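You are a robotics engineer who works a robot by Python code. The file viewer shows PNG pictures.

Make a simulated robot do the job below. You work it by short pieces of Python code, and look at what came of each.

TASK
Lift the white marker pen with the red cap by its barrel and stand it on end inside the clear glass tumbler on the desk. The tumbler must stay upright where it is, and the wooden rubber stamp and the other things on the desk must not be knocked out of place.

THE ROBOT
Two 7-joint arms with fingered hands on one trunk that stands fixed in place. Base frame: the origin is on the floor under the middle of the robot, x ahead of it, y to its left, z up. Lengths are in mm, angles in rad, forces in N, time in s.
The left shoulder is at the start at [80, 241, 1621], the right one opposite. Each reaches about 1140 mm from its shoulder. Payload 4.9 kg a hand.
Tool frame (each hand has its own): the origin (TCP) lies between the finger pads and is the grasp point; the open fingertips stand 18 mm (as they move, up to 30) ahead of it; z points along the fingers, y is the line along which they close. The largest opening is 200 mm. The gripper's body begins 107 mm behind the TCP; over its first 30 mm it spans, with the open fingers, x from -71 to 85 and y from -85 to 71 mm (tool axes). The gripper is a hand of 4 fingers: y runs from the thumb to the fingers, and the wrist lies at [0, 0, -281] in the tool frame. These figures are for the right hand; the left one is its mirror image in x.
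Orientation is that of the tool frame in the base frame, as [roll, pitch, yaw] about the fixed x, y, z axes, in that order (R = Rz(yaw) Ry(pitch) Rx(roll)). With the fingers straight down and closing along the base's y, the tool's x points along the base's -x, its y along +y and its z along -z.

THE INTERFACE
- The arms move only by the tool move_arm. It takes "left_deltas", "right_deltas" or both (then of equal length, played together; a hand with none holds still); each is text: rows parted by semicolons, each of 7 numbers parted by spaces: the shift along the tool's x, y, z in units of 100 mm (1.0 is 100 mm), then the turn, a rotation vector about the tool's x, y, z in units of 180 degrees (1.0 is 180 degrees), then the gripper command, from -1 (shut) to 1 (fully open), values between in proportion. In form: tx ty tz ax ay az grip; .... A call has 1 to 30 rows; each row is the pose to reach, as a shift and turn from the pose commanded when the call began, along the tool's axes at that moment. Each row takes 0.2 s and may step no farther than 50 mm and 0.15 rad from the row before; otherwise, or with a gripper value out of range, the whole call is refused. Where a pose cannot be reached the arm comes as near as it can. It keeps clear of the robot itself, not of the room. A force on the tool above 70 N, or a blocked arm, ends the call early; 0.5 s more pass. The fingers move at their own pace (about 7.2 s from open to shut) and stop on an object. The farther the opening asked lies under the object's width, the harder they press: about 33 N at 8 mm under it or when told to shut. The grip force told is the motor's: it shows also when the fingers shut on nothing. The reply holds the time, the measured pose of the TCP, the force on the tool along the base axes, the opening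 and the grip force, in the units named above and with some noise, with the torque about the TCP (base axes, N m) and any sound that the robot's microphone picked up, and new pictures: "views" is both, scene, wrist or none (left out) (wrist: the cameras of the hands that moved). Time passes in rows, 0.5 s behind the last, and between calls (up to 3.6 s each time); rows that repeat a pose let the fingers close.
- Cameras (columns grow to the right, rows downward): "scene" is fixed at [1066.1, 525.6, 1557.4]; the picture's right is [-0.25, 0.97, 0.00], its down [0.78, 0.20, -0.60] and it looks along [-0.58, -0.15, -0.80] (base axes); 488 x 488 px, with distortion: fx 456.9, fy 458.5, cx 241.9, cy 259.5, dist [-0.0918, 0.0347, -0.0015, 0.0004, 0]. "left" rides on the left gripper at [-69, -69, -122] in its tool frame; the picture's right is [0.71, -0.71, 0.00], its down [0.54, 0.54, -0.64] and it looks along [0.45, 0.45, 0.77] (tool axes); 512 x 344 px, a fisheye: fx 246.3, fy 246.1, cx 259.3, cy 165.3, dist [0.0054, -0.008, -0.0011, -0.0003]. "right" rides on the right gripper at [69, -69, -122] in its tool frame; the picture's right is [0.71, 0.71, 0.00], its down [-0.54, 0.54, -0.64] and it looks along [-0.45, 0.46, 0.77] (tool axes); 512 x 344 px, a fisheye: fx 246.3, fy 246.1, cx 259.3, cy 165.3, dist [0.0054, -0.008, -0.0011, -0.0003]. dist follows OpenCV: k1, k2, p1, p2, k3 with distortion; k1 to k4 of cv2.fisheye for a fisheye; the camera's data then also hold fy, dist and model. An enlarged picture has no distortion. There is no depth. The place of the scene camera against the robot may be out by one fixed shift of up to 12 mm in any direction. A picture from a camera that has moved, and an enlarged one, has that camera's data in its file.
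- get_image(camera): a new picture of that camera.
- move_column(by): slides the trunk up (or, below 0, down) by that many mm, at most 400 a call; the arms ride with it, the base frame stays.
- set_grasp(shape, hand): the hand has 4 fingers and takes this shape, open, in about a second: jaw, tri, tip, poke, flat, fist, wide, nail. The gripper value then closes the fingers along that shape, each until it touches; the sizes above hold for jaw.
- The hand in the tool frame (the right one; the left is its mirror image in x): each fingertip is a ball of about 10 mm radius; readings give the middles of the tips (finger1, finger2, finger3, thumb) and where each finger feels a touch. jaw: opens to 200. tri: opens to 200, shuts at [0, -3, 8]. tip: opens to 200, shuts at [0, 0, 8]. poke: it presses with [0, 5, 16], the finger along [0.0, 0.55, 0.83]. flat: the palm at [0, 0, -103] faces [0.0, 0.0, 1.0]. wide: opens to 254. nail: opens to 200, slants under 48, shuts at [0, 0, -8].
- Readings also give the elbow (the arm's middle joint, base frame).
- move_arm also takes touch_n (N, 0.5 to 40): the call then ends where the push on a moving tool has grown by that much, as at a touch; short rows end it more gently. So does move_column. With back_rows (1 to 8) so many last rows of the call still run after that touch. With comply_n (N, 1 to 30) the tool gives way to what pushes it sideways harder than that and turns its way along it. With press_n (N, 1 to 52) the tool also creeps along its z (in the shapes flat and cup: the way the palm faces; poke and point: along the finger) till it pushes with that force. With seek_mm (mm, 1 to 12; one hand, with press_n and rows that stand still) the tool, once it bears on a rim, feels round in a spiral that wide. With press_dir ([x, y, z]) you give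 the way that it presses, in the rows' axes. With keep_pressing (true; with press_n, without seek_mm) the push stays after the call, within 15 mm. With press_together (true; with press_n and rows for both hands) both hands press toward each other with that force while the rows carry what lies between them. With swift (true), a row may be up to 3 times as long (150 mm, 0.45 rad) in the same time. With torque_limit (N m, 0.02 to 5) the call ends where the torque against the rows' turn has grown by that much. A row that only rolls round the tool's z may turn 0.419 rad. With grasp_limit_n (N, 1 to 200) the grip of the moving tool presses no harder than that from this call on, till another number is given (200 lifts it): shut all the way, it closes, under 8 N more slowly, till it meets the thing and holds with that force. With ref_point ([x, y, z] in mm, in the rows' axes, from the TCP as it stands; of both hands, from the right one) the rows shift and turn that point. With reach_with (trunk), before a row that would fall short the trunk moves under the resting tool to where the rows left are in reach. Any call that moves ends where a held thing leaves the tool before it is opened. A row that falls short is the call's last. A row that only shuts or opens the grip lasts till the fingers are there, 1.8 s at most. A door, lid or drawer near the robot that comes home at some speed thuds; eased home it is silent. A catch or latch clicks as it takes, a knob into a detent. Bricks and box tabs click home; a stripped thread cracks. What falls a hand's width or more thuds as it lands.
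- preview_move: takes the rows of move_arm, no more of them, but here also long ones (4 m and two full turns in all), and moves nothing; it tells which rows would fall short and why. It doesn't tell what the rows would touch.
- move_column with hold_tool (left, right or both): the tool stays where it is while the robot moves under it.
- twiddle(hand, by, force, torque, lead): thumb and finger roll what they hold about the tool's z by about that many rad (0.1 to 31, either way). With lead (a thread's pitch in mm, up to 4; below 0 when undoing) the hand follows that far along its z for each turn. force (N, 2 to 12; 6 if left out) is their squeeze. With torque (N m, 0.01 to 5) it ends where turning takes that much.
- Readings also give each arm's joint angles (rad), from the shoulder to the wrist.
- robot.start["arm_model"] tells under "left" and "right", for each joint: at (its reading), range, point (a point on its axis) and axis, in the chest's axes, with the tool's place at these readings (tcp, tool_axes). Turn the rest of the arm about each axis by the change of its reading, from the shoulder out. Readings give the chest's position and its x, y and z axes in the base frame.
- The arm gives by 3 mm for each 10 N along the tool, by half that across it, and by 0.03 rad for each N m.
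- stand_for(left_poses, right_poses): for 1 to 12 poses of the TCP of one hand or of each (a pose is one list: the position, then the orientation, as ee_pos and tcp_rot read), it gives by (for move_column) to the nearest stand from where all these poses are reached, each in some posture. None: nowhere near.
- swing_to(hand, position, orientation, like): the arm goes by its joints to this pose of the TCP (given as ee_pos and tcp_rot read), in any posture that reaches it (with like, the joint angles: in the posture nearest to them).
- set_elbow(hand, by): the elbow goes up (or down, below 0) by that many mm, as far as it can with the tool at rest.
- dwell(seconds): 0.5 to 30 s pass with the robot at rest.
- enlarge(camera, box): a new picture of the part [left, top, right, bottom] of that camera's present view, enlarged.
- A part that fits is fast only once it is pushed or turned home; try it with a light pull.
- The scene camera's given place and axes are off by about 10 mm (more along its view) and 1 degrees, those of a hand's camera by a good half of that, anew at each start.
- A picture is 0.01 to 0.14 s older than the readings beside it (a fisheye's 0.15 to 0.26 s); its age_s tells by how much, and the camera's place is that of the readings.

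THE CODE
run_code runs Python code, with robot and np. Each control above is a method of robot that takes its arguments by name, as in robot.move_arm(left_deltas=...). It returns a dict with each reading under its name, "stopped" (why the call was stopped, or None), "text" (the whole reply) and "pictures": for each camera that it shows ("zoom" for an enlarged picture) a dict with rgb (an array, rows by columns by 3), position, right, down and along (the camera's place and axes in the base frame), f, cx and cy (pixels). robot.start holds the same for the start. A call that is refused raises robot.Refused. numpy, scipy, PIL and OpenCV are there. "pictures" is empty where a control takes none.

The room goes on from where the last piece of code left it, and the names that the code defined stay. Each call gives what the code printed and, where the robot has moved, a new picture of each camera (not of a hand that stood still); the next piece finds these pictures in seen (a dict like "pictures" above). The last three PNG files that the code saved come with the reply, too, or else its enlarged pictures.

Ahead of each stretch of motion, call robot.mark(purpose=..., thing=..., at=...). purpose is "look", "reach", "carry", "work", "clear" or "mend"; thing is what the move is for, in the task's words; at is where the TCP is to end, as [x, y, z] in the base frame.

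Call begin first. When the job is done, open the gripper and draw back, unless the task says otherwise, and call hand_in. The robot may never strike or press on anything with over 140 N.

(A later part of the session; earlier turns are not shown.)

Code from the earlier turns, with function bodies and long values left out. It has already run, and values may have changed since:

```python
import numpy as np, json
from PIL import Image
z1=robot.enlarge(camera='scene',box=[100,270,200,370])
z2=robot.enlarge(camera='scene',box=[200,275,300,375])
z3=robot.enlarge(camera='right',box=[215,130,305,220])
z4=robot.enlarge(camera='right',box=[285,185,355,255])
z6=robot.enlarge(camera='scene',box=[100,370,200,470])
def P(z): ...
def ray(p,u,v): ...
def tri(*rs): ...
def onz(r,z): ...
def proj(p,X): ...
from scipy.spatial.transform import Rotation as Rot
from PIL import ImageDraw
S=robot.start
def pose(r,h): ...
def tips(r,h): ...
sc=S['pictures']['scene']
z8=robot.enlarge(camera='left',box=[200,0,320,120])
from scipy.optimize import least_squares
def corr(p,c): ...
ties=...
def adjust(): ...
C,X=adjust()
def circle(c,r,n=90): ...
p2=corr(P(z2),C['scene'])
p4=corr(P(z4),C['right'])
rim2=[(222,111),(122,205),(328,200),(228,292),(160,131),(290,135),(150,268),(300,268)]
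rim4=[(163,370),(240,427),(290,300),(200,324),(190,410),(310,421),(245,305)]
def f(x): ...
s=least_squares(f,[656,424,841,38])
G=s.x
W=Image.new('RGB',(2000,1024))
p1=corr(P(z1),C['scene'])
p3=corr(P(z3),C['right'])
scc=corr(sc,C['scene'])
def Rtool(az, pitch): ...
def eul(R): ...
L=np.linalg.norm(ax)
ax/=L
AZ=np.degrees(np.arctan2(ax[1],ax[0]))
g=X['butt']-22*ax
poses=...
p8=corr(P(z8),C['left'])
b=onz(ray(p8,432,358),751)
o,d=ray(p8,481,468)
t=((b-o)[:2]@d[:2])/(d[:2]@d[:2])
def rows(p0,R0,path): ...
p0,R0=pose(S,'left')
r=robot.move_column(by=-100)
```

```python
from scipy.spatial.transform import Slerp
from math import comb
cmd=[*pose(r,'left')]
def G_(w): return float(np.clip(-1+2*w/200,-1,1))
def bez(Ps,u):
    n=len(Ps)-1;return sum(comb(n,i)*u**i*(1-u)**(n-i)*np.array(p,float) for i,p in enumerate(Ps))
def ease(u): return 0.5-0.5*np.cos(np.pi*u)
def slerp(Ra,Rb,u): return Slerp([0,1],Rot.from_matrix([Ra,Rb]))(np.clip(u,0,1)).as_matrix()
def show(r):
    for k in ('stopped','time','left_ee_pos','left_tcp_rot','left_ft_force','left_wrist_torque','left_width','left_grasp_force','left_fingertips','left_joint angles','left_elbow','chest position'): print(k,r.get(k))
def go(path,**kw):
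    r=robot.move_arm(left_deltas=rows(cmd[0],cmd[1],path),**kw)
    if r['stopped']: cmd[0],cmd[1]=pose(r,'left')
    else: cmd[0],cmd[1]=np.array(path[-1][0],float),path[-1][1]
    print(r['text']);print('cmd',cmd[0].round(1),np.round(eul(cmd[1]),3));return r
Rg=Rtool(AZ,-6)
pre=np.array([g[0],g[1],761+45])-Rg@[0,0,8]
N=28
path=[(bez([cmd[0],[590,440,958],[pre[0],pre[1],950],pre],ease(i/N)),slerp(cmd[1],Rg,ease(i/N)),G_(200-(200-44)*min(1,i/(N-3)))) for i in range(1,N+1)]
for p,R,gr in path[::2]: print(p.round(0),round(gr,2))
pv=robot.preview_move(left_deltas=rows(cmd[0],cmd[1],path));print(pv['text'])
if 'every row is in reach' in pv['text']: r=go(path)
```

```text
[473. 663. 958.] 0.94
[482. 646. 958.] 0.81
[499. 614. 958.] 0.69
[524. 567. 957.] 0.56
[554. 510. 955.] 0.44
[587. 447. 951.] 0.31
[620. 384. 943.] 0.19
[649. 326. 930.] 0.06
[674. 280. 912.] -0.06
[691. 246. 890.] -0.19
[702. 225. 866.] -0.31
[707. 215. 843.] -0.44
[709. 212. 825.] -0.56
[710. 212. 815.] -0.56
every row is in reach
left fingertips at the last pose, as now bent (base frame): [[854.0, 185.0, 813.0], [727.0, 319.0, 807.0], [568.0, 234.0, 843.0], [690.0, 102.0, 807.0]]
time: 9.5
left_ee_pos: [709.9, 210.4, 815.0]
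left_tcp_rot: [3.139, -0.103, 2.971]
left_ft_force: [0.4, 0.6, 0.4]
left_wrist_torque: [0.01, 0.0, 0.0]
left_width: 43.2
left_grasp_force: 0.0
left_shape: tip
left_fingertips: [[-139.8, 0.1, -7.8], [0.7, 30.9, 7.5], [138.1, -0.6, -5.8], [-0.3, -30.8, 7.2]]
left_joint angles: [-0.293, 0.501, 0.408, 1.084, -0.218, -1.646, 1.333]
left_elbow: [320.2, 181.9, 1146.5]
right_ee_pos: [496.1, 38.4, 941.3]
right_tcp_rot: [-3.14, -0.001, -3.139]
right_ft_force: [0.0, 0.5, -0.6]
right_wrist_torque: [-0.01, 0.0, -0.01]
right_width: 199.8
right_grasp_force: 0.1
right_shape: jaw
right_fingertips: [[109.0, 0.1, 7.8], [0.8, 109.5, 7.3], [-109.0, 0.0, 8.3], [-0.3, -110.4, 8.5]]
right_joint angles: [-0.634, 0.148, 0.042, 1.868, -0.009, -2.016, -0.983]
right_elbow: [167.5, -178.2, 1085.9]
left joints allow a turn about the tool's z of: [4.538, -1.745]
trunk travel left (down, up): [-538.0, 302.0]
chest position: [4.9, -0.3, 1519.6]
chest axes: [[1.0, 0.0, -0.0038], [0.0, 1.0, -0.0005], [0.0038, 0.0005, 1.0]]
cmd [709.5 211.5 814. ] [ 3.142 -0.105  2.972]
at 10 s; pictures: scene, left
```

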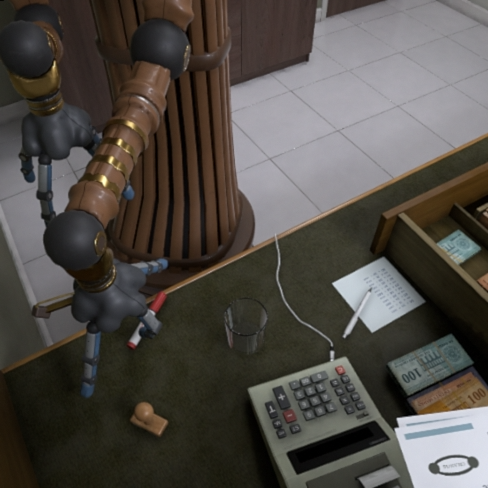

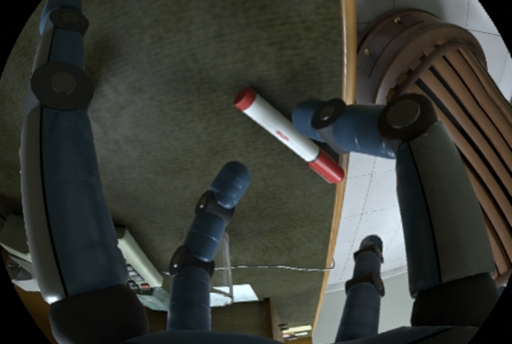

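```python
def ball(d,p,Xc,rad=10,col='yellow'):
    w=Xc-p['position'];w/=np.linalg.norm(w);e1=np.cross(w,[0,0,1]);e1/=np.linalg.norm(e1);e2=np.cross(w,e1)
    cir=proj(p,np.array([Xc+rad*(np.cos(a)*e1+np.sin(a)*e2) for a in np.linspace(0,2*np.pi,40)]));d.line([tuple(x) for x in cir],fill=col)
def ring(d,p,Xc,axis,rad,col='cyan'):
    w=np.array(axis,float);w/=np.linalg.norm(w);e1=np.cross(w,[0.1,1,0.2]);e1/=np.linalg.norm(e1);e2=np.cross(w,e1)
    cir=proj(p,np.array([Xc+rad*(np.cos(a)*e1+np.sin(a)*e2) for a in np.linspace(0,2*np.pi,60)]));d.line([tuple(x) for x in cir],fill=col)
za=P(robot.enlarge(camera='left',box=[205,65,355,215]));zb=P(robot.enlarge(camera='scene',box=[75,285,195,405]))
W=Image.new('RGB',(1000,512))
for i,(p,c) in enumerate(((za,'left'),(zb,'scene'))):
    q=corr(p,C[c]);im=Image.fromarray(p['rgb']);d=ImageDraw.Draw(im)
    for T in tips(r,'left'): ball(d,q,T)
    for n in('butt','band','cap'): ring(d,q,X[n],ax,9.7)
    W.paste(im,(512*i,0))
W.resize((2000,1024),Image.BICUBIC).save('a.png')
Image.fromarray(za['rgb']).resize((1024,1024),Image.BICUBIC).save('b.png')
```

```text
at 10 s; pictures: a.png, b.png
```

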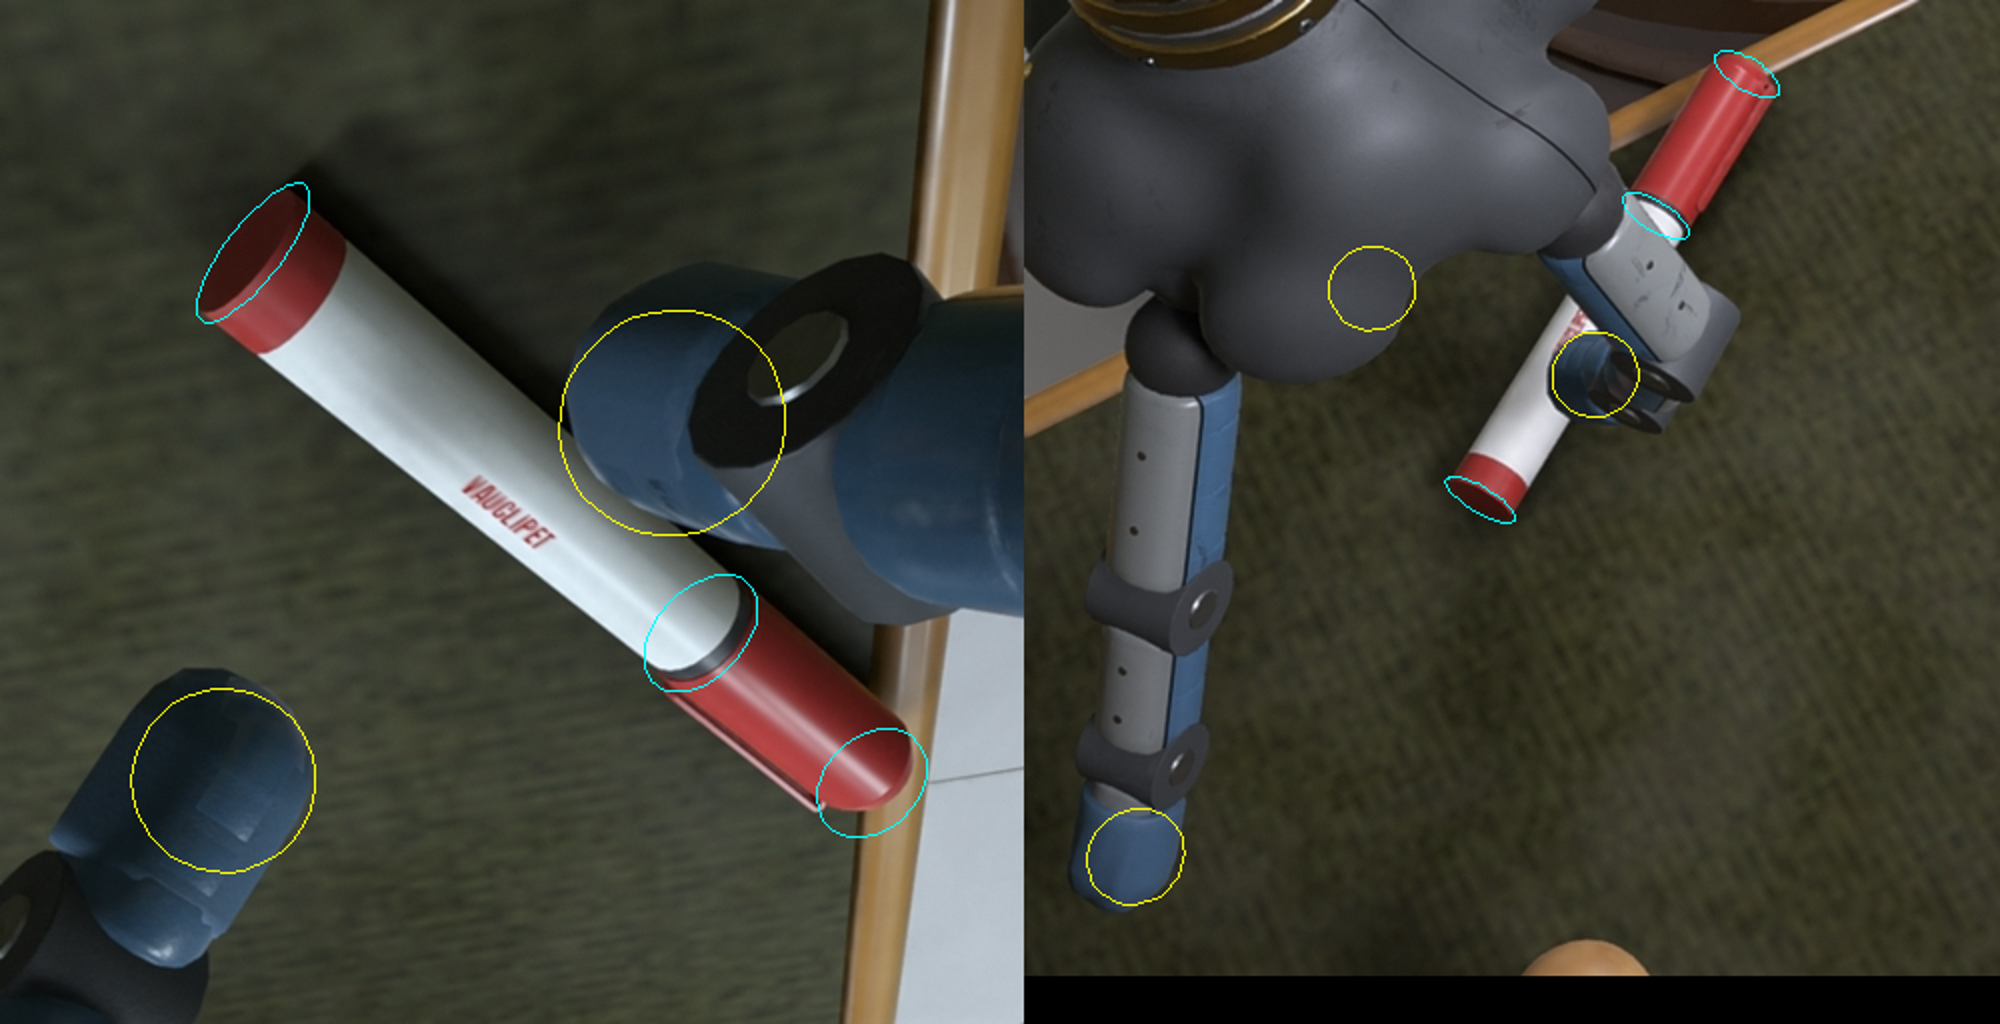

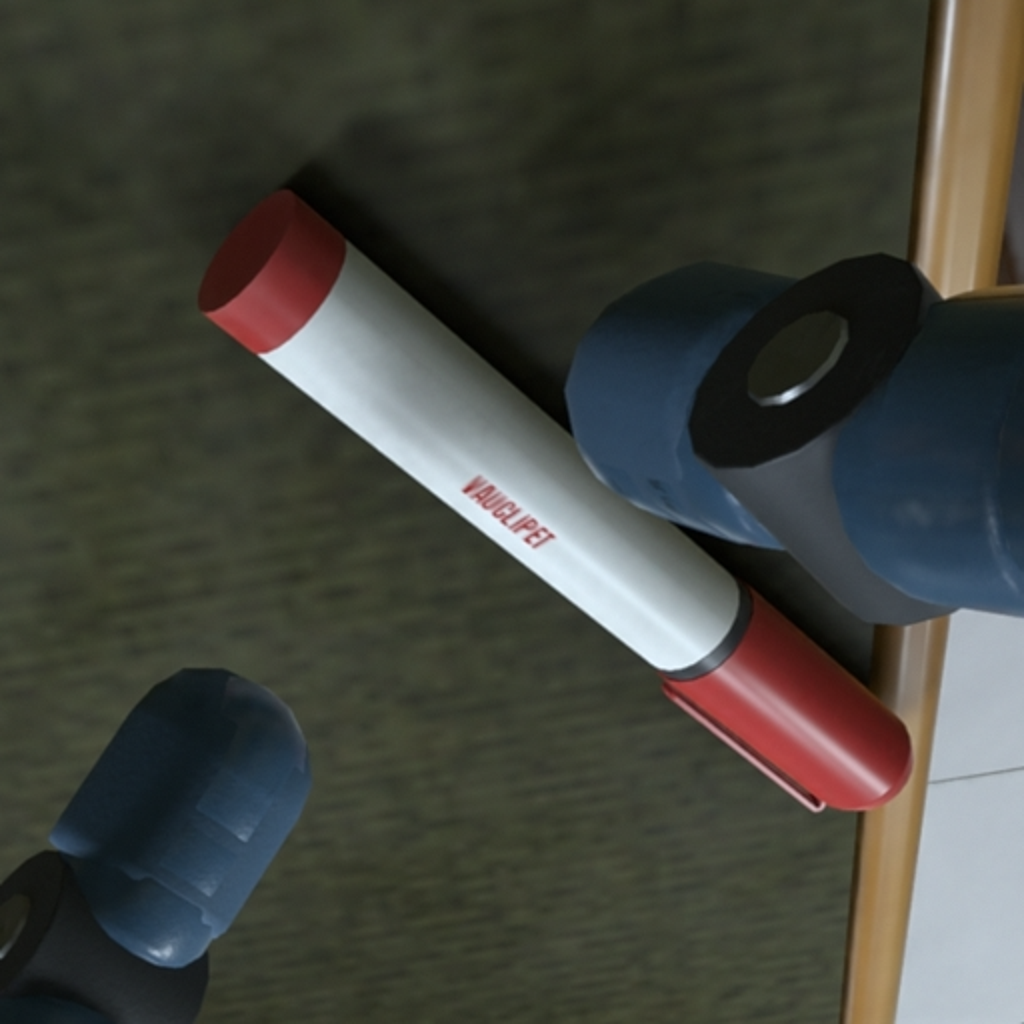

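```python
ties['butt'].append(('left',za,(123,126),0.6));ties['band'].append(('left',za,(349,314),0.8))
C,X=adjust()
ax=X['butt']-X['cap'];ax[2]=0;ax/=np.linalg.norm(ax);AZ=np.degrees(np.arctan2(ax[1],ax[0]));print(AZ)
g=X['butt']-22*ax;print(g)
Rg=Rtool(AZ,-4)
zd=X['A'][2]-0.2
def tcp_for(pt,R): return np.array(pt,float)-R@[0,0,7.5]
start=cmd[0].copy();near=tcp_for([g[0],g[1],zd+10+6],Rg)
path=[(start+(near-start)*u,slerp(cmd[1],Rg,min(1,u*1.3)),G_(32)) for u in (.08,.2,.33,.46,.59,.72,.84,.93,1)]
path+=[(near-[0,0,1.2*i],Rg,G_(32)) for i in range(1,10)]
robot.mark(purpose='reach',thing='white marker pen with the red cap',at=[float(v) for v in near-[0,0,6]])
r=go(path,touch_n=3)
print(tips(r,'left').round(1))
```

```text
cost 12.052264579257303
scene [ 0.3 -7.  -8.3] [ 0.33 -0.24  0.79]
left [-6.8 -0.  12.4] [ 0.12 -0.29 -0.16]
right [ 1.5 -5.   3. ] [ 0.37  0.12 -0.12]
butt [730.8 208.2 759.1] [1.  0.9 1.6]
band [645.3 221.9 760.2] [1.5 1.1 1.8]
cap [598.6 230.6 761. ] [1.3 1.3 1.9]
knob [858.6 295.5 811.7] [1.3 1.3 1.9]
rim [656.9 424.  841. ] [2.1 1.6 3. ]
floor [655.9 425.8 759.3] [1.6 1.5 2.2]
A [483.2 573.3 751.4] [1.4 1.1 1.8]
B [383.6 679.5 751.4] [1.9 1.4 1.9]
C [484.4 773.4 751.4] [1.6 1.6 1.9]
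D [583.8 667.4 751.4] [1.4 1.2 1.9]
pentip [476.2 657.9 756.8] [1.7 1.3 2.7]
penend [611.3 612.3 756.9] [1.5 1.2 2. ]
-9.603239494659192
[709.14858474 211.86788172 759.08246962]
time: 13.4
left_ee_pos: [710.2, 210.1, 771.1]
left_tcp_rot: [-3.139, -0.066, 2.969]
left_ft_force: [0.1, -0.6, -0.1]
left_wrist_torque: [-0.02, 0.0, 0.06]
left_width: 31.9
left_grasp_force: 0.1
left_shape: tip
left_fingertips: [[-144.4, -0.4, -11.0], [-0.4, 25.3, 7.8], [142.7, 0.2, -10.8], [-0.4, -25.7, 8.3]]
left_touch: [-, [-5.8, 22.9, 19.1], -, -]
left_joint angles: [-0.279, 0.494, 0.412, 0.984, -0.208, -1.508, 1.337]
left_elbow: [321.6, 190.3, 1143.6]
right_ee_pos: [496.3, 38.4, 941.3]
right_tcp_rot: [-3.14, -0.001, -3.141]
right_ft_force: [-0.3, -0.1, 0.3]
right_wrist_torque: [0.01, 0.0, 0.03]
right_width: 199.8
right_grasp_force: 0.1
right_shape: jaw
right_fingertips: [[109.0, 0.1, 7.8], [0.8, 109.5, 7.3], [-109.0, 0.0, 8.3], [-0.3, -110.4, 8.5]]
right_joint angles: [-0.634, 0.148, 0.042, 1.868, -0.009, -2.016, -0.983]
right_elbow: [167.5, -178.2, 1085.9]
left joints allow a turn about the tool's z of: [4.538, -1.745]
trunk travel left (down, up): [-538.0, 302.0]
chest position: [4.8, -0.2, 1519.6]
chest axes: [[1.0, 0.0, -0.0038], [0.0, 1.0, -0.0006], [0.0038, 0.0006, 1.0]]
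stopped in row 17 (left hand): the force on the tool changed by as much as was asked; the commanded pose now lies on the row's line, as far along as the tool got
cmd [710.2 210.1 771.1] [-3.139 -0.066  2.969]
[[852.8 184.9 772.6]
 [714.4 235.  763.2]
 [570.7 234.7 791.3]
 [705.6 184.8 762.9]]
at 13 s; pictures: scene, left
```

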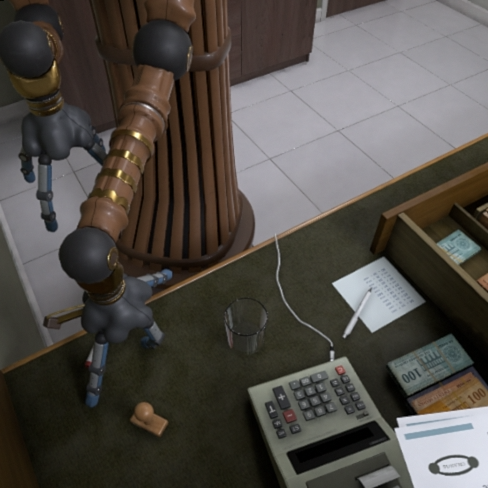

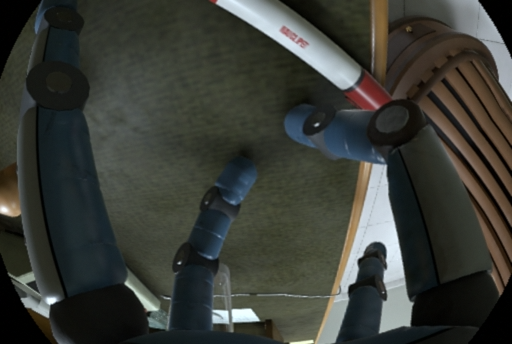

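```python
i1=robot.get_image(camera='left')['pictures']['left']
i2=robot.get_image(camera='right')['pictures']['right']
zc=P(robot.enlarge(camera='right',box=[180,150,310,280]));zd_=P(robot.enlarge(camera='scene',box=[50,270,210,430]));ze=P(robot.enlarge(camera='left',box=[190,0,410,220]))
W=Image.new('RGB',(1024,344));W.paste(Image.fromarray(i1['rgb']),(0,0));W.paste(Image.fromarray(i2['rgb']),(512,0));W.resize((2048,688),Image.BICUBIC).save('a.png')
W=Image.new('RGB',(1000,512));W.paste(Image.fromarray(zc['rgb']),(0,0));W.paste(Image.fromarray(zd_['rgb']),(512,0));W.resize((2000,1024),Image.BICUBIC).save('b.png')
Image.fromarray(ze['rgb']).resize((1024,1024),Image.BICUBIC).save('c.png')
```

```text
at 13 s; pictures: b.png, c.png
```

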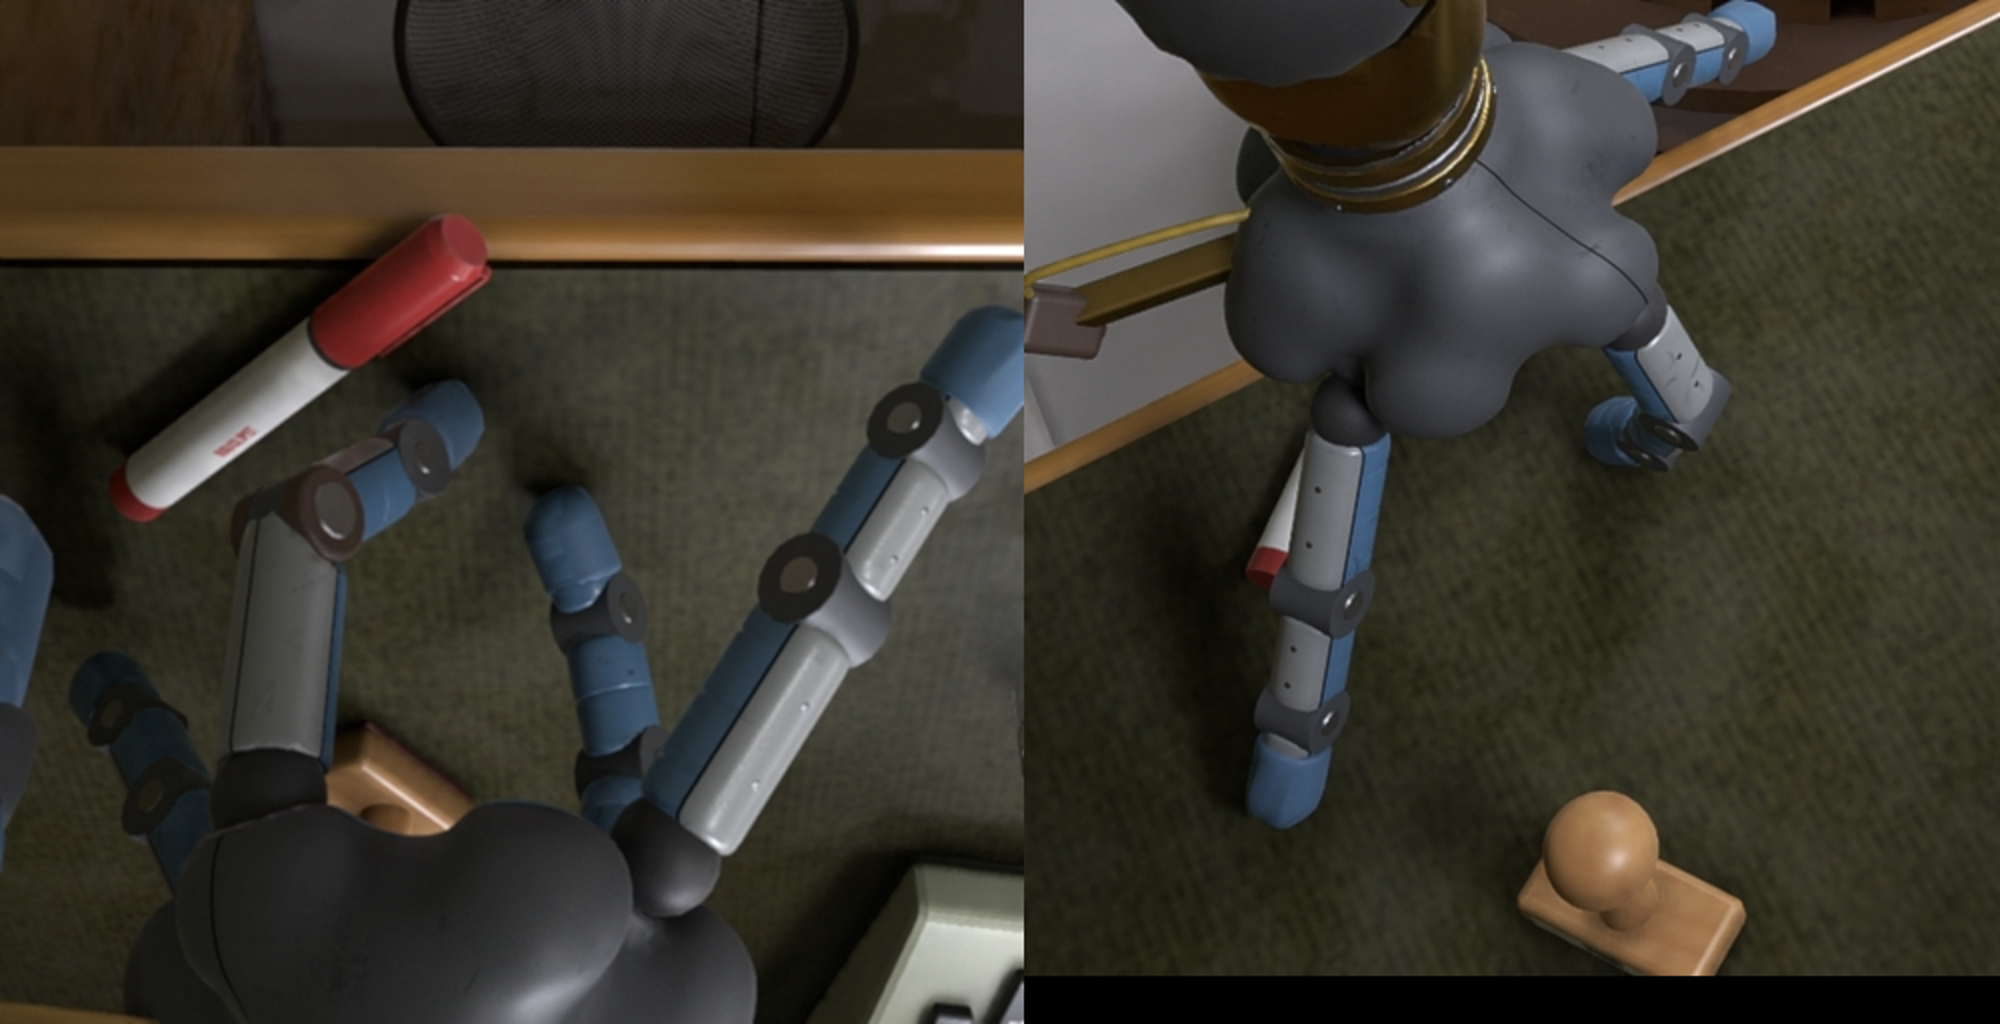

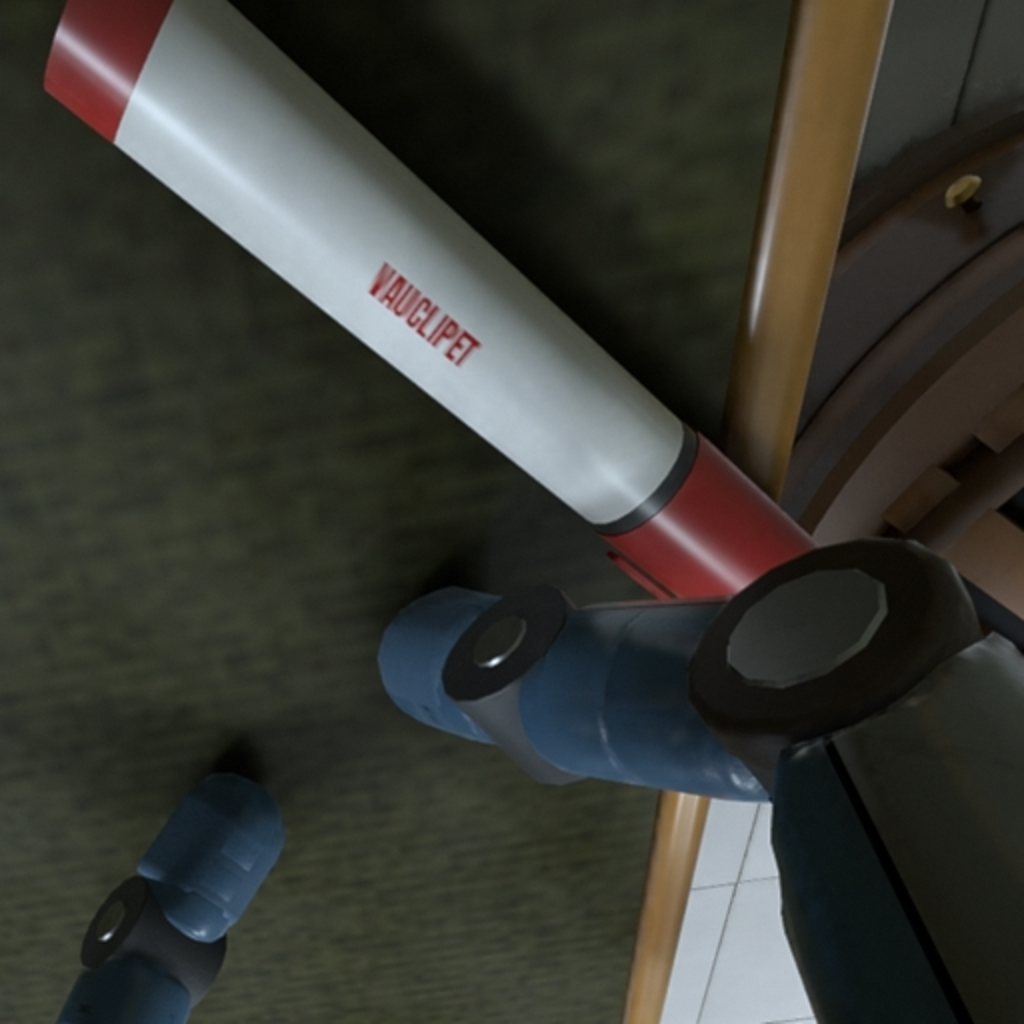

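```python
qc=corr(zc,C['right']);qd=corr(zd_,C['scene']);qe=corr(ze,C['left'])
print('butt',tri(ray(qc,65.5,249.5),ray(qd,118.5,288.5)),onz(ray(qd,118.5,288.5),760),onz(ray(qc,65.5,249.5),760))
print('band',tri(ray(qc,165,171),ray(qe,323,240)),onz(ray(qc,165,171),760.5),onz(ray(qe,323,240),760.5))
print('cap',onz(ray(qc,231,120.5),761))
# axis from the silhouette in the left camera
def plane(q,a,b):
    n=np.cross(ray(q,*a)[1],ray(q,*b)[1]);return n/np.linalg.norm(n)
n1=plane(qe,(57,71),(295,260.5));n2=plane(qe,(115,0),(341,210))
nb=n1+n2;nb/=np.linalg.norm(nb);o=qe['position']
for x in (780,760,740,700): 
    y=o[1]-(nb[0]*(x-o[0])+nb[2]*(760.2-o[2]))/nb[1];print(x,round(y,1),'radius',abs((np.array([x,y,760.2])-o)@n1).round(1))
zg=P(robot.enlarge(camera='scene',box=[200,275,300,375]));zs=P(robot.enlarge(camera='scene',box=[100,370,200,470]))
W=Image.new('RGB',(976,976))
for i,p in enumerate((P(z2),zg,P(z6),zs)): W.paste(Image.fromarray(p['rgb']),(488*(i%2),488*(i//2)))
W.save('a.png')
```

```text
butt (array([788.5, 144.5, 762.6]), [1.8, 1.8]) [788.48095486 141.68576978 760.        ] [790.36847696 147.30409097 760.        ]
band (array([702.8, 146.1, 760.8]), [0.4, 0.4]) [703.09875324 145.8748781  760.5       ] [702.38120782 146.50698963 760.5       ]
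cap [653.50542785 145.60979001 761.        ]
780 147.2 radius 8.4
760 147.1 radius 8.4
740 147.0 radius 8.4
700 146.7 radius 8.4
at 13 s; pictures: a.png
```

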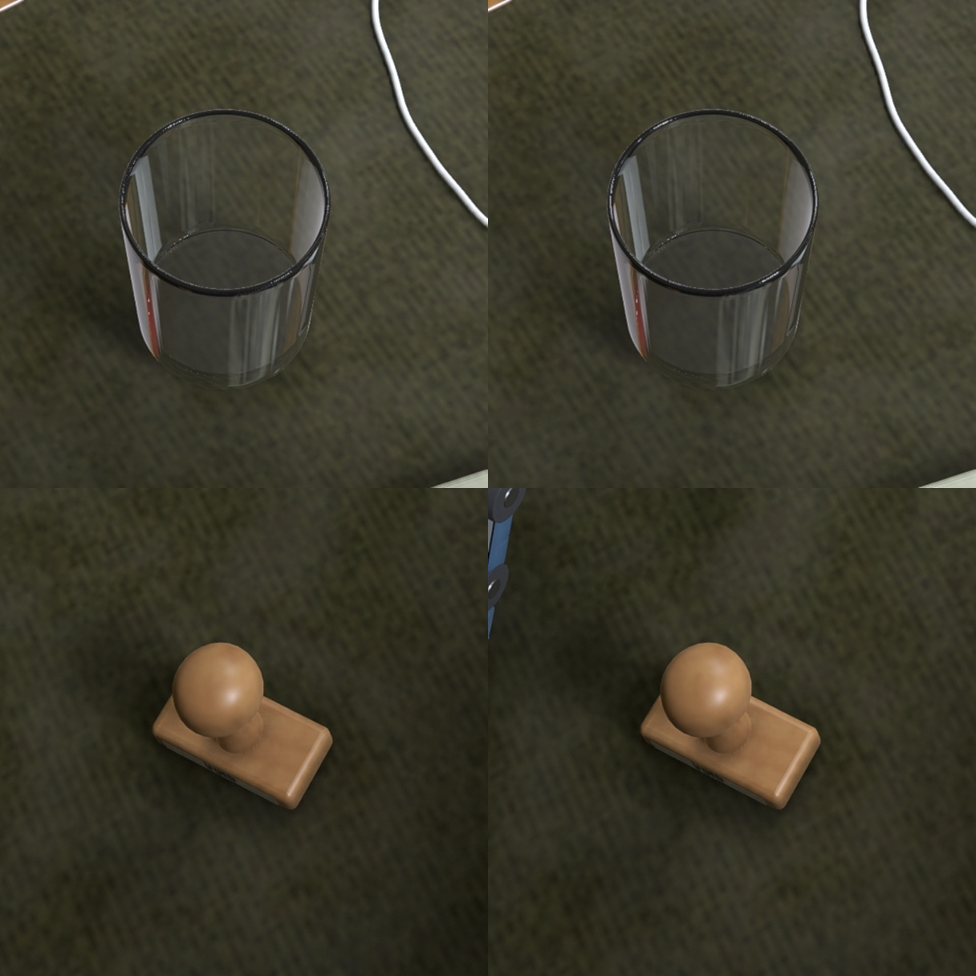

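```python
zp=P(robot.enlarge(camera='scene',box=[0,340,148,488]));Image.fromarray(np.clip(zp['rgb']*2.0,0,255).astype('uint8')).save('a.png')
rc0=corr(S['pictures']['right'],C['right']);scc=corr(sc,C['scene'])
for uv in((133,155),(150,195),(160,220)): q=onz(ray(rc0,*uv),751.5);print(q.round(0),round(q[0]-q[1]))
for uv in((4,375),(22,430),(41,486)): q=onz(ray(scc,*uv),751.5);print(q.round(0),round(q[0]-q[1]))
AZ=0.3;g=np.array([767,146.7,760.3]);Rg=Rtool(AZ,-4.5)
bias=np.array([-0.5,1.2,0])
pre=tcp_for([g[0],g[1],763.1+28],Rg)+bias;low=tcp_for([g[0],g[1],761],Rg)+bias
N=14;s0=cmd[0].copy()
path=[(bez([s0,s0+[0,0,45],s0+[0,0,55],pre+[0,0,25],pre],ease(i/N)),slerp(cmd[1],Rg,ease(i/N)),G_(36)) for i in range(1,N+1)]
for p,R,gr in path: print(p.round(0),(p+R@[0,-28,8]).round(0))
print(robot.preview_move(left_deltas=rows(cmd[0],cmd[1],path+[(low,Rg,G_(36))]))['text'])
```

```text
[842. -14. 752.] 856
[931.  81. 752.] 850
[1007.  153.  752.] 854
[845. -15. 752.] 859
[931.  74. 752.] 857
[1007.  153.  752.] 855
[710. 210. 773.] [705. 183. 765.]
[710. 210. 780.] [705. 183. 772.]
[710. 210. 788.] [706. 182. 780.]
[712. 209. 798.] [707. 181. 790.]
[714. 206. 807.] [710. 178. 799.]
[720. 200. 814.] [716. 172. 806.]
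[728. 191. 818.] [725. 163. 810.]
[738. 179. 819.] [736. 151. 811.]
[749. 168. 817.] [747. 140. 809.]
[758. 158. 813.] [756. 130. 805.]
[764. 152. 808.] [763. 124. 800.]
[766. 149. 803.] [766. 121. 795.]
[767. 148. 800.] [766. 120. 792.]
[767. 148. 799.] [767. 120. 791.]
every row is in reach
left fingertips at the last pose, as now bent (base frame): [[911.0, 150.0, 766.0], [766.0, 173.0, 759.0], [625.0, 147.0, 789.0], [767.0, 122.0, 759.0]]
at 13 s; pictures: scene, a.png
```

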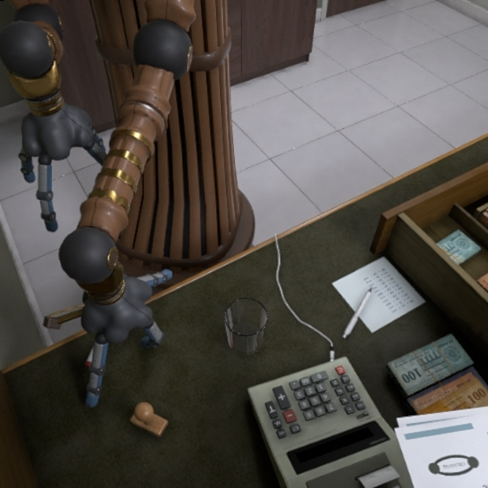

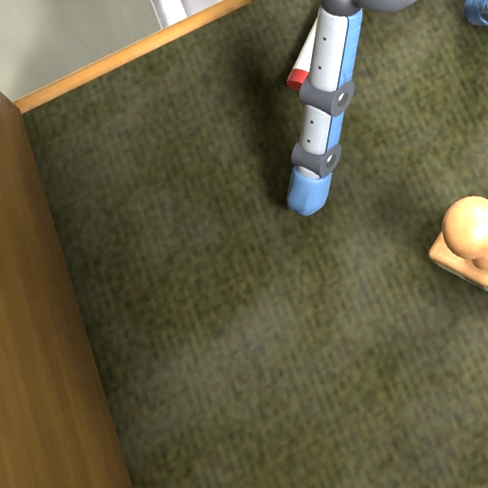

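```python
N=12
path=[(bez([s0,s0+[0,0,35],s0+[10,-10,45],pre+[0,0,15],pre],ease(i/N)),slerp(cmd[1],Rg,ease(i/N)),G_(32)) for i in range(1,N+1)]
robot.mark(purpose='mend',thing='white marker pen with the red cap',at=[float(v) for v in tcp_for([g[0],g[1],763.1],Rg)])
r=go(path);print(tips(r,'left').round(1))
za=P(robot.enlarge(camera='left',box=[205,65,355,215]));zb=P(robot.enlarge(camera='right',box=[170,150,280,260]))
W=Image.new('RGB',(1024,512));ax=np.array([1,0.005,0])
for i,(p,c) in enumerate(((za,'left'),(zb,'right'))):
    q=corr(p,C[c]);im=Image.fromarray(p['rgb']);d=ImageDraw.Draw(im)
    for T in tips(r,'left'): ball(d,q,T)
    for x in(788.5,767,703,654): ring(d,q,np.array([x,146.7,760.3]),ax,8.7)
    W.paste(im,(512*i,0))
W.resize((2048,1024),Image.BICUBIC).save('a.png')
```

```text
time: 16.2
left_ee_pos: [767.4, 147.9, 797.5]
left_tcp_rot: [3.136, -0.083, -3.131]
left_ft_force: [-0.3, -0.2, 0.6]
left_wrist_torque: [-0.03, 0.1, -0.02]
left_width: 32.8
left_grasp_force: 0.0
left_shape: tip
left_fingertips: [[-144.4, -0.4, -11.0], [-0.4, 25.9, 8.3], [142.7, 0.2, -10.8], [-0.4, -25.7, 8.3]]
left_joint angles: [-0.283, 0.712, 0.412, 0.679, -0.271, -1.436, 1.604]
left_elbow: [395.0, 168.6, 1207.6]
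right_ee_pos: [496.0, 38.2, 941.3]
right_tcp_rot: [-3.14, -0.001, -3.141]
right_ft_force: [-0.2, -0.6, -0.4]
right_wrist_torque: [-0.01, -0.01, -0.01]
right_width: 199.8
right_grasp_force: 0.0
right_shape: jaw
right_fingertips: [[109.0, 0.1, 7.8], [0.8, 109.5, 7.3], [-109.0, 0.0, 8.3], [-0.3, -110.4, 8.5]]
right_joint angles: [-0.634, 0.148, 0.042, 1.869, -0.009, -2.016, -0.983]
right_elbow: [167.5, -178.2, 1085.9]
left joints allow a turn about the tool's z of: [4.887, -1.396]
trunk travel left (down, up): [-538.0, 302.0]
chest position: [5.2, -0.4, 1519.6]
chest axes: [[1.0, -0.0001, -0.004], [0.0001, 1.0, -0.0004], [0.004, 0.0004, 1.0]]
cmd [767.1 147.9 798.6] [-3.142 -0.079 -3.136]
[[912.2 149.  796.5]
 [766.8 173.8 789.3]
 [626.1 146.5 820.1]
 [767.4 122.2 789.1]]
at 16 s; pictures: scene, left
```

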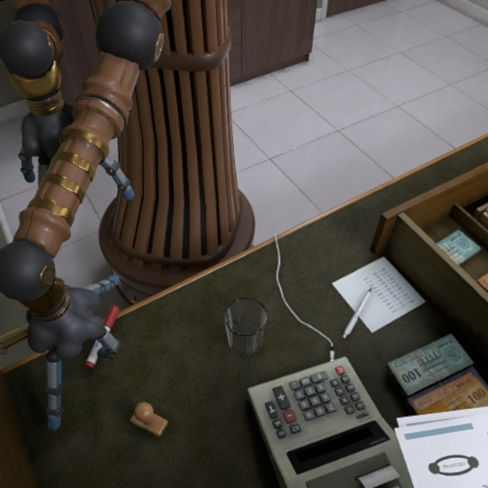

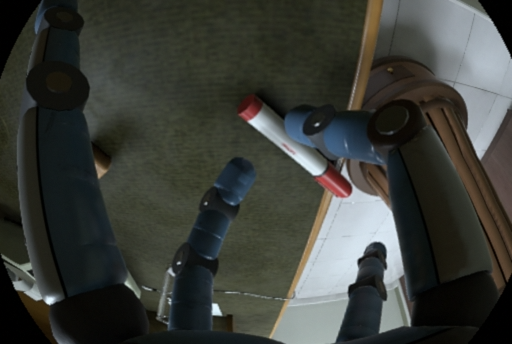

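View /workdir/runs/start0/a.png

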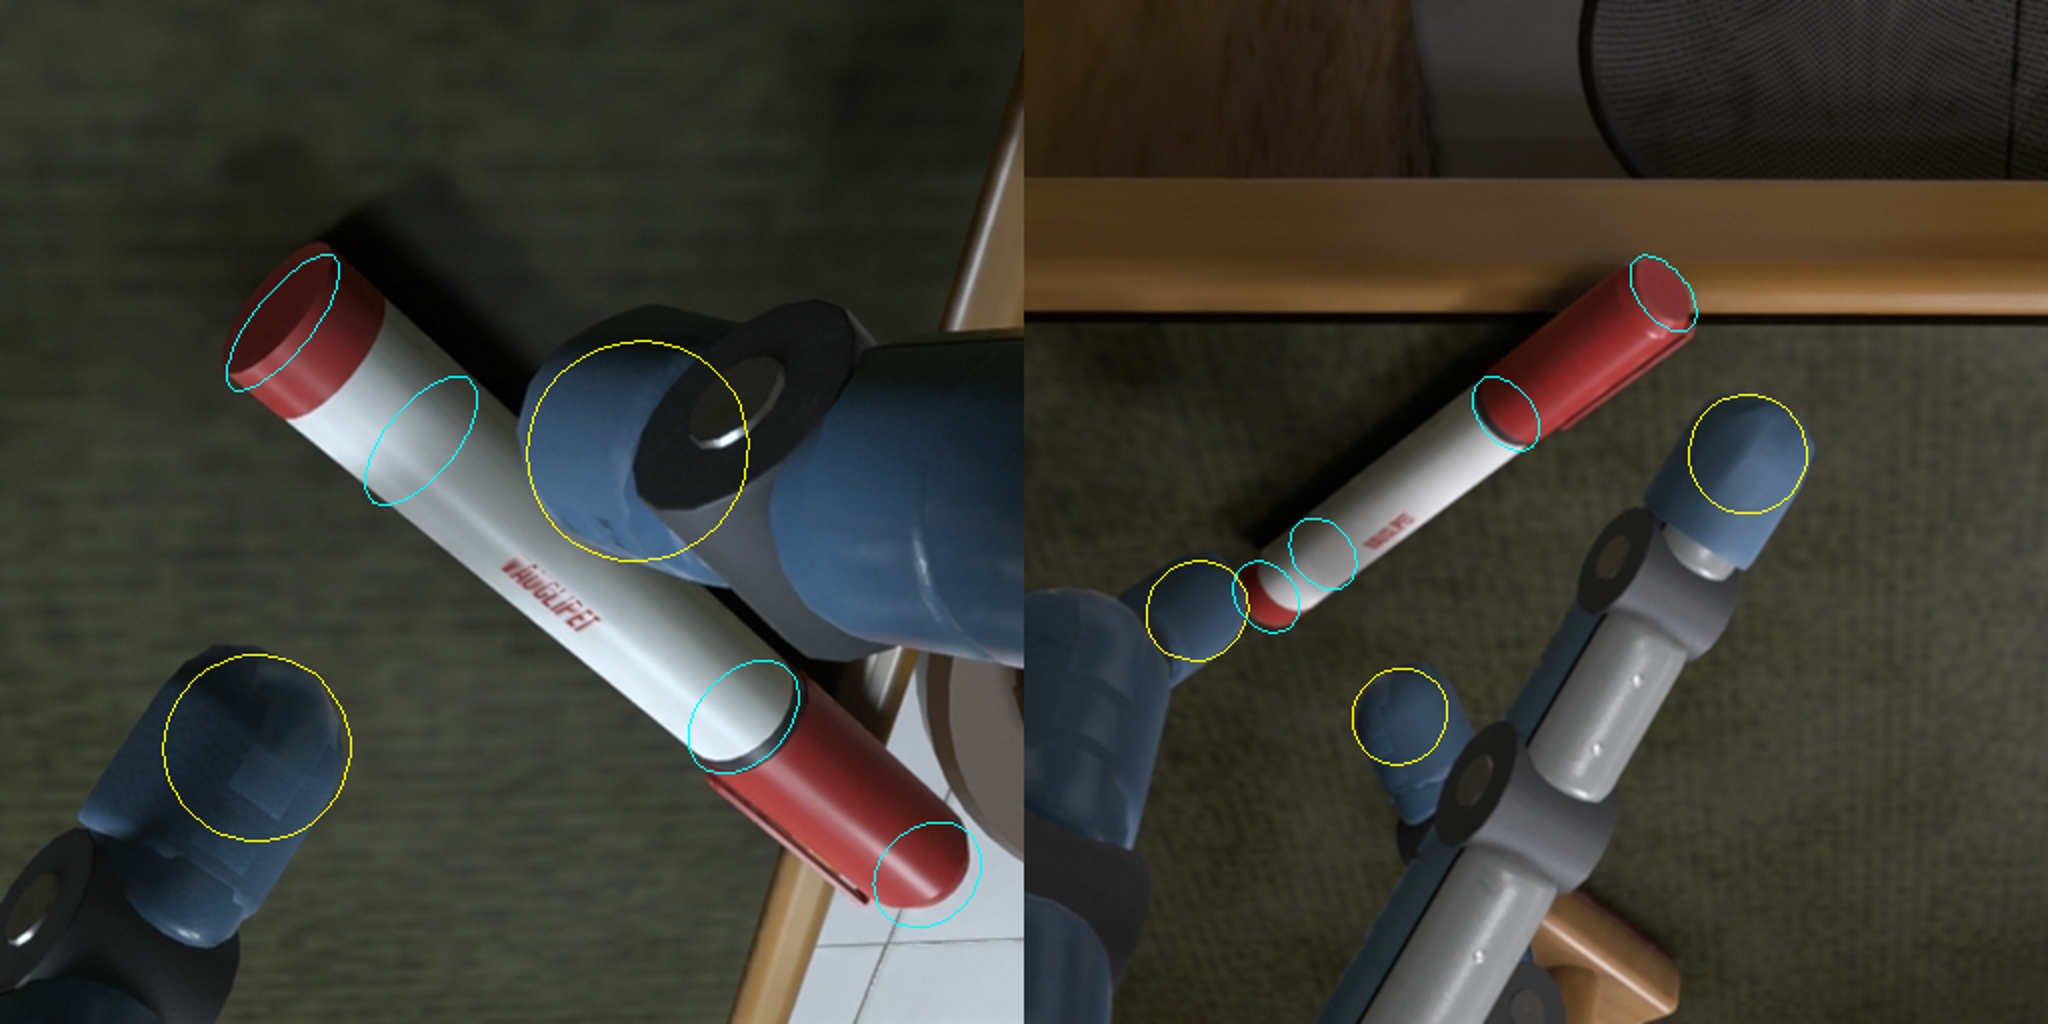

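```python
s0=cmd[0].copy();near=s0+[0.3,-1.4,-23]
path=[(s0+(near-s0)*u,Rg,G_(32)) for u in (.12,.32,.53,.73,.89,1)]+[(near-[0,0,1.2*i],Rg,G_(32)) for i in range(1,8)]
robot.mark(purpose='reach',thing='white marker pen with the red cap',at=[767.5,146.5,771])
r=go(path,touch_n=2.5);print(tips(r,'left').round(1))
```

```text
time: 18.7
left_ee_pos: [768.1, 145.8, 769.8]
left_tcp_rot: [3.136, -0.083, -3.131]
left_ft_force: [0.5, -0.5, 0.0]
left_wrist_torque: [0.02, 0.0, -0.01]
left_width: 32.8
left_grasp_force: 0.0
left_shape: tip
left_fingertips: [[-144.4, -0.4, -11.0], [-0.4, 25.9, 8.3], [142.7, 0.2, -10.8], [-0.4, -25.7, 8.3]]
left_joint angles: [-0.248, 0.763, 0.401, 0.51, -0.288, -1.323, 1.625]
left_elbow: [409.3, 173.7, 1223.3]
right_ee_pos: [496.3, 38.2, 941.2]
right_tcp_rot: [-3.14, -0.001, -3.141]
right_ft_force: [0.1, -0.5, 0.0]
right_wrist_torque: [0.02, -0.01, -0.04]
right_width: 199.8
right_grasp_force: 0.0
right_shape: jaw
right_fingertips: [[109.0, 0.1, 7.8], [0.8, 109.5, 7.3], [-109.0, 0.0, 8.3], [-0.3, -110.4, 8.5]]
right_joint angles: [-0.634, 0.148, 0.042, 1.869, -0.009, -2.016, -0.983]
right_elbow: [167.5, -178.2, 1085.9]
left joints allow a turn about the tool's z of: [4.712, -1.396]
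trunk travel left (down, up): [-538.0, 302.0]
chest position: [6.2, -0.0, 1520.5]
chest axes: [[1.0, 0.0, -0.0042], [0.0, 1.0, -0.0004], [0.0042, 0.0004, 1.0]]
stopped in row 10 (left hand): the force on the tool changed by as much as was asked; the commanded pose now lies on the row's line, as far along as the tool got
cmd [768.1 145.8 769.8] [ 3.136 -0.083 -3.131]
[[912.9 146.9 768.8]
 [767.5 171.7 761.6]
 [626.8 144.4 792.4]
 [768.1 120.1 761.4]]
at 19 s; pictures: scene, left
```

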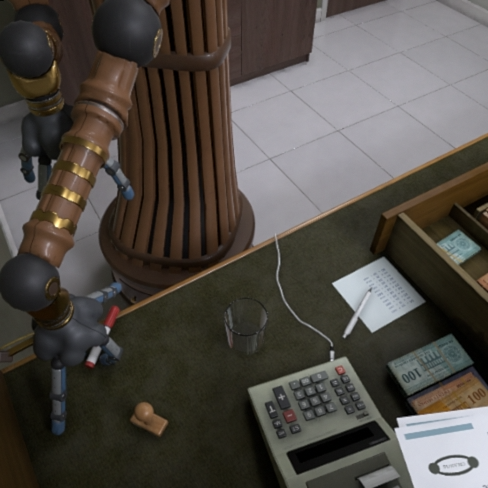

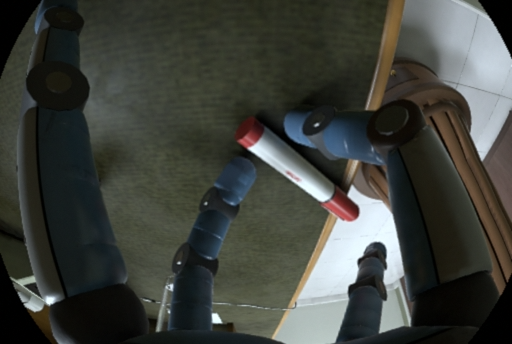

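```python
r=go([(cmd[0],cmd[1],-1)],grasp_limit_n=14);print(tips(r,'left').round(1))
za=P(robot.enlarge(camera='left',box=[205,80,365,240]));Image.fromarray(za['rgb']).save('grip.png')
```

```text
time: 21.0
left_ee_pos: [767.5, 147.0, 771.2]
left_tcp_rot: [3.138, -0.078, -3.133]
left_ft_force: [-0.3, 0.3, 0.9]
left_mean force: [0.03, -0.06, 0.48]
left_wrist_torque: [0.0, -0.2, -0.03]
left_width: 13.6
left_grasp_force: 13.9
left_shape: tip
left_fingertips: [[-126.3, -0.5, 1.7], [-0.2, 15.1, 7.5], [124.8, -0.2, 3.6], [0.0, -14.2, 7.1]]
left_touch: [[-127.5, 0.2, 10.8], [0.2, 8.7, 10.7], -, [-0.4, -8.2, 9.4]]
left_joint angles: [-0.255, 0.749, 0.403, 0.538, -0.284, -1.333, 1.621]
left_elbow: [404.7, 172.2, 1218.2]
right_ee_pos: [496.0, 38.2, 941.3]
right_tcp_rot: [-3.14, -0.001, -3.141]
right_ft_force: [0.5, 0.0, 0.1]
right_mean force: [-0.15, -0.07, -0.07]
right_wrist_torque: [-0.03, 0.01, -0.08]
right_width: 199.8
right_grasp_force: 0.0
right_shape: jaw
right_fingertips: [[109.0, 0.1, 7.8], [0.8, 109.5, 7.3], [-109.0, 0.0, 8.3], [-0.3, -110.4, 8.5]]
right_joint angles: [-0.634, 0.148, 0.042, 1.869, -0.009, -2.016, -0.983]
right_elbow: [167.5, -178.2, 1085.9]
left joints allow a turn about the tool's z of: [4.712, -1.396]
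trunk travel left (down, up): [-538.0, 302.0]
chest position: [5.9, -0.1, 1520.5]
chest axes: [[1.0, 0.0, -0.004], [0.0, 1.0, -0.0003], [0.004, 0.0003, 1.0]]
cmd [768.1 145.8 769.8] [ 3.136 -0.083 -3.131]
[[893.3 147.6 759.7]
 [767.  162.1 763.8]
 [642.8 145.7 777.3]
 [767.1 132.8 764.1]]
at 21 s; pictures: scene, left, grip.png
```

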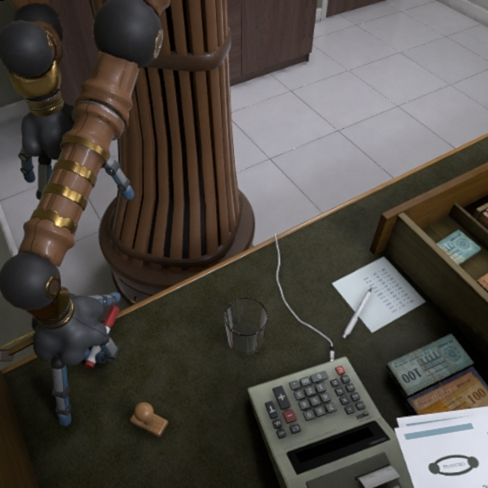

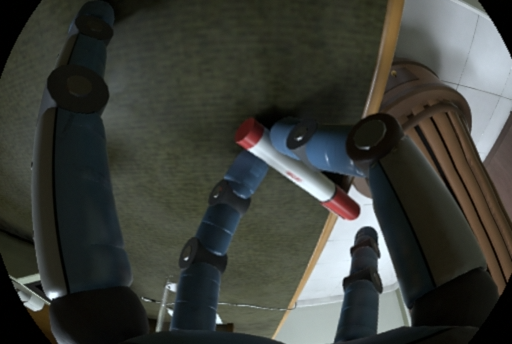

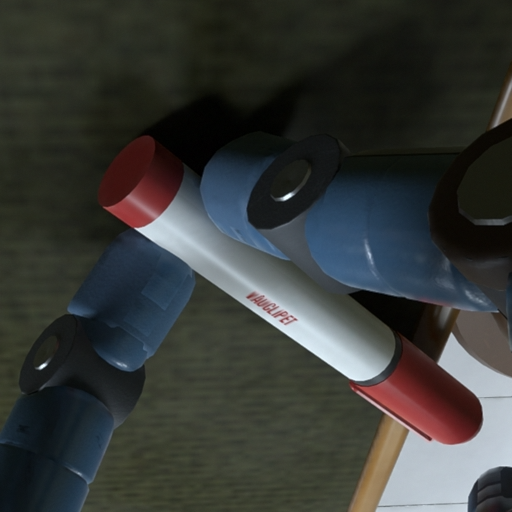

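```python
robot.mark(purpose='carry',thing='white marker pen with the red cap',at=[682,425,874])
s0=cmd[0].copy()
r=go([(s0+[0,0,h],cmd[1],-1) for h in (3,9,17,27,38,47,52)]);print(tips(r,'left').round(1))
za=P(robot.enlarge(camera='left',box=[205,80,365,240]));Image.fromarray(za['rgb']).save('grip.png')
```

```text
time: 23.4
left_ee_pos: [767.5, 147.4, 822.7]
left_tcp_rot: [3.138, -0.084, -3.131]
left_ft_force: [0.6, 0.7, -0.1]
left_wrist_torque: [0.04, 0.0, 0.02]
left_width: 13.6
left_grasp_force: 13.4
left_shape: tip
left_fingertips: [[-127.1, 0.0, 1.4], [-0.2, 15.1, 7.5], [122.3, -0.1, 3.8], [0.0, -14.2, 7.1]]
left_touch: [-, [0.9, 9.0, 10.1], -, [0.0, -7.9, 9.2]]
left_joint angles: [-0.309, 0.682, 0.412, 0.801, -0.258, -1.524, 1.595]
left_elbow: [383.0, 162.8, 1197.1]
right_ee_pos: [496.2, 38.2, 941.3]
right_tcp_rot: [-3.14, -0.001, -3.141]
right_ft_force: [0.2, -0.2, 0.4]
right_wrist_torque: [-0.01, 0.02, 0.01]
right_width: 199.8
right_grasp_force: 0.1
right_shape: jaw
right_fingertips: [[109.0, 0.1, 7.8], [0.8, 109.5, 7.3], [-109.0, 0.0, 8.3], [-0.3, -110.4, 8.5]]
right_joint angles: [-0.634, 0.148, 0.042, 1.869, -0.009, -2.016, -0.983]
right_elbow: [167.5, -178.2, 1085.9]
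left joints allow a turn about the tool's z of: [4.887, -1.396]
trunk travel left (down, up): [-538.0, 302.0]
chest position: [6.0, -0.1, 1520.5]
chest axes: [[1.0, 0.0, -0.0041], [0.0, 1.0, -0.0003], [0.0041, 0.0003, 1.0]]
cmd [768.1 145.8 821.8] [ 3.136 -0.083 -3.131]
[[894.  148.7 810.6]
 [766.9 162.5 815.3]
 [645.3 146.  829.2]
 [767.1 133.2 815.6]]
at 23 s; pictures: scene, left, grip.png
```

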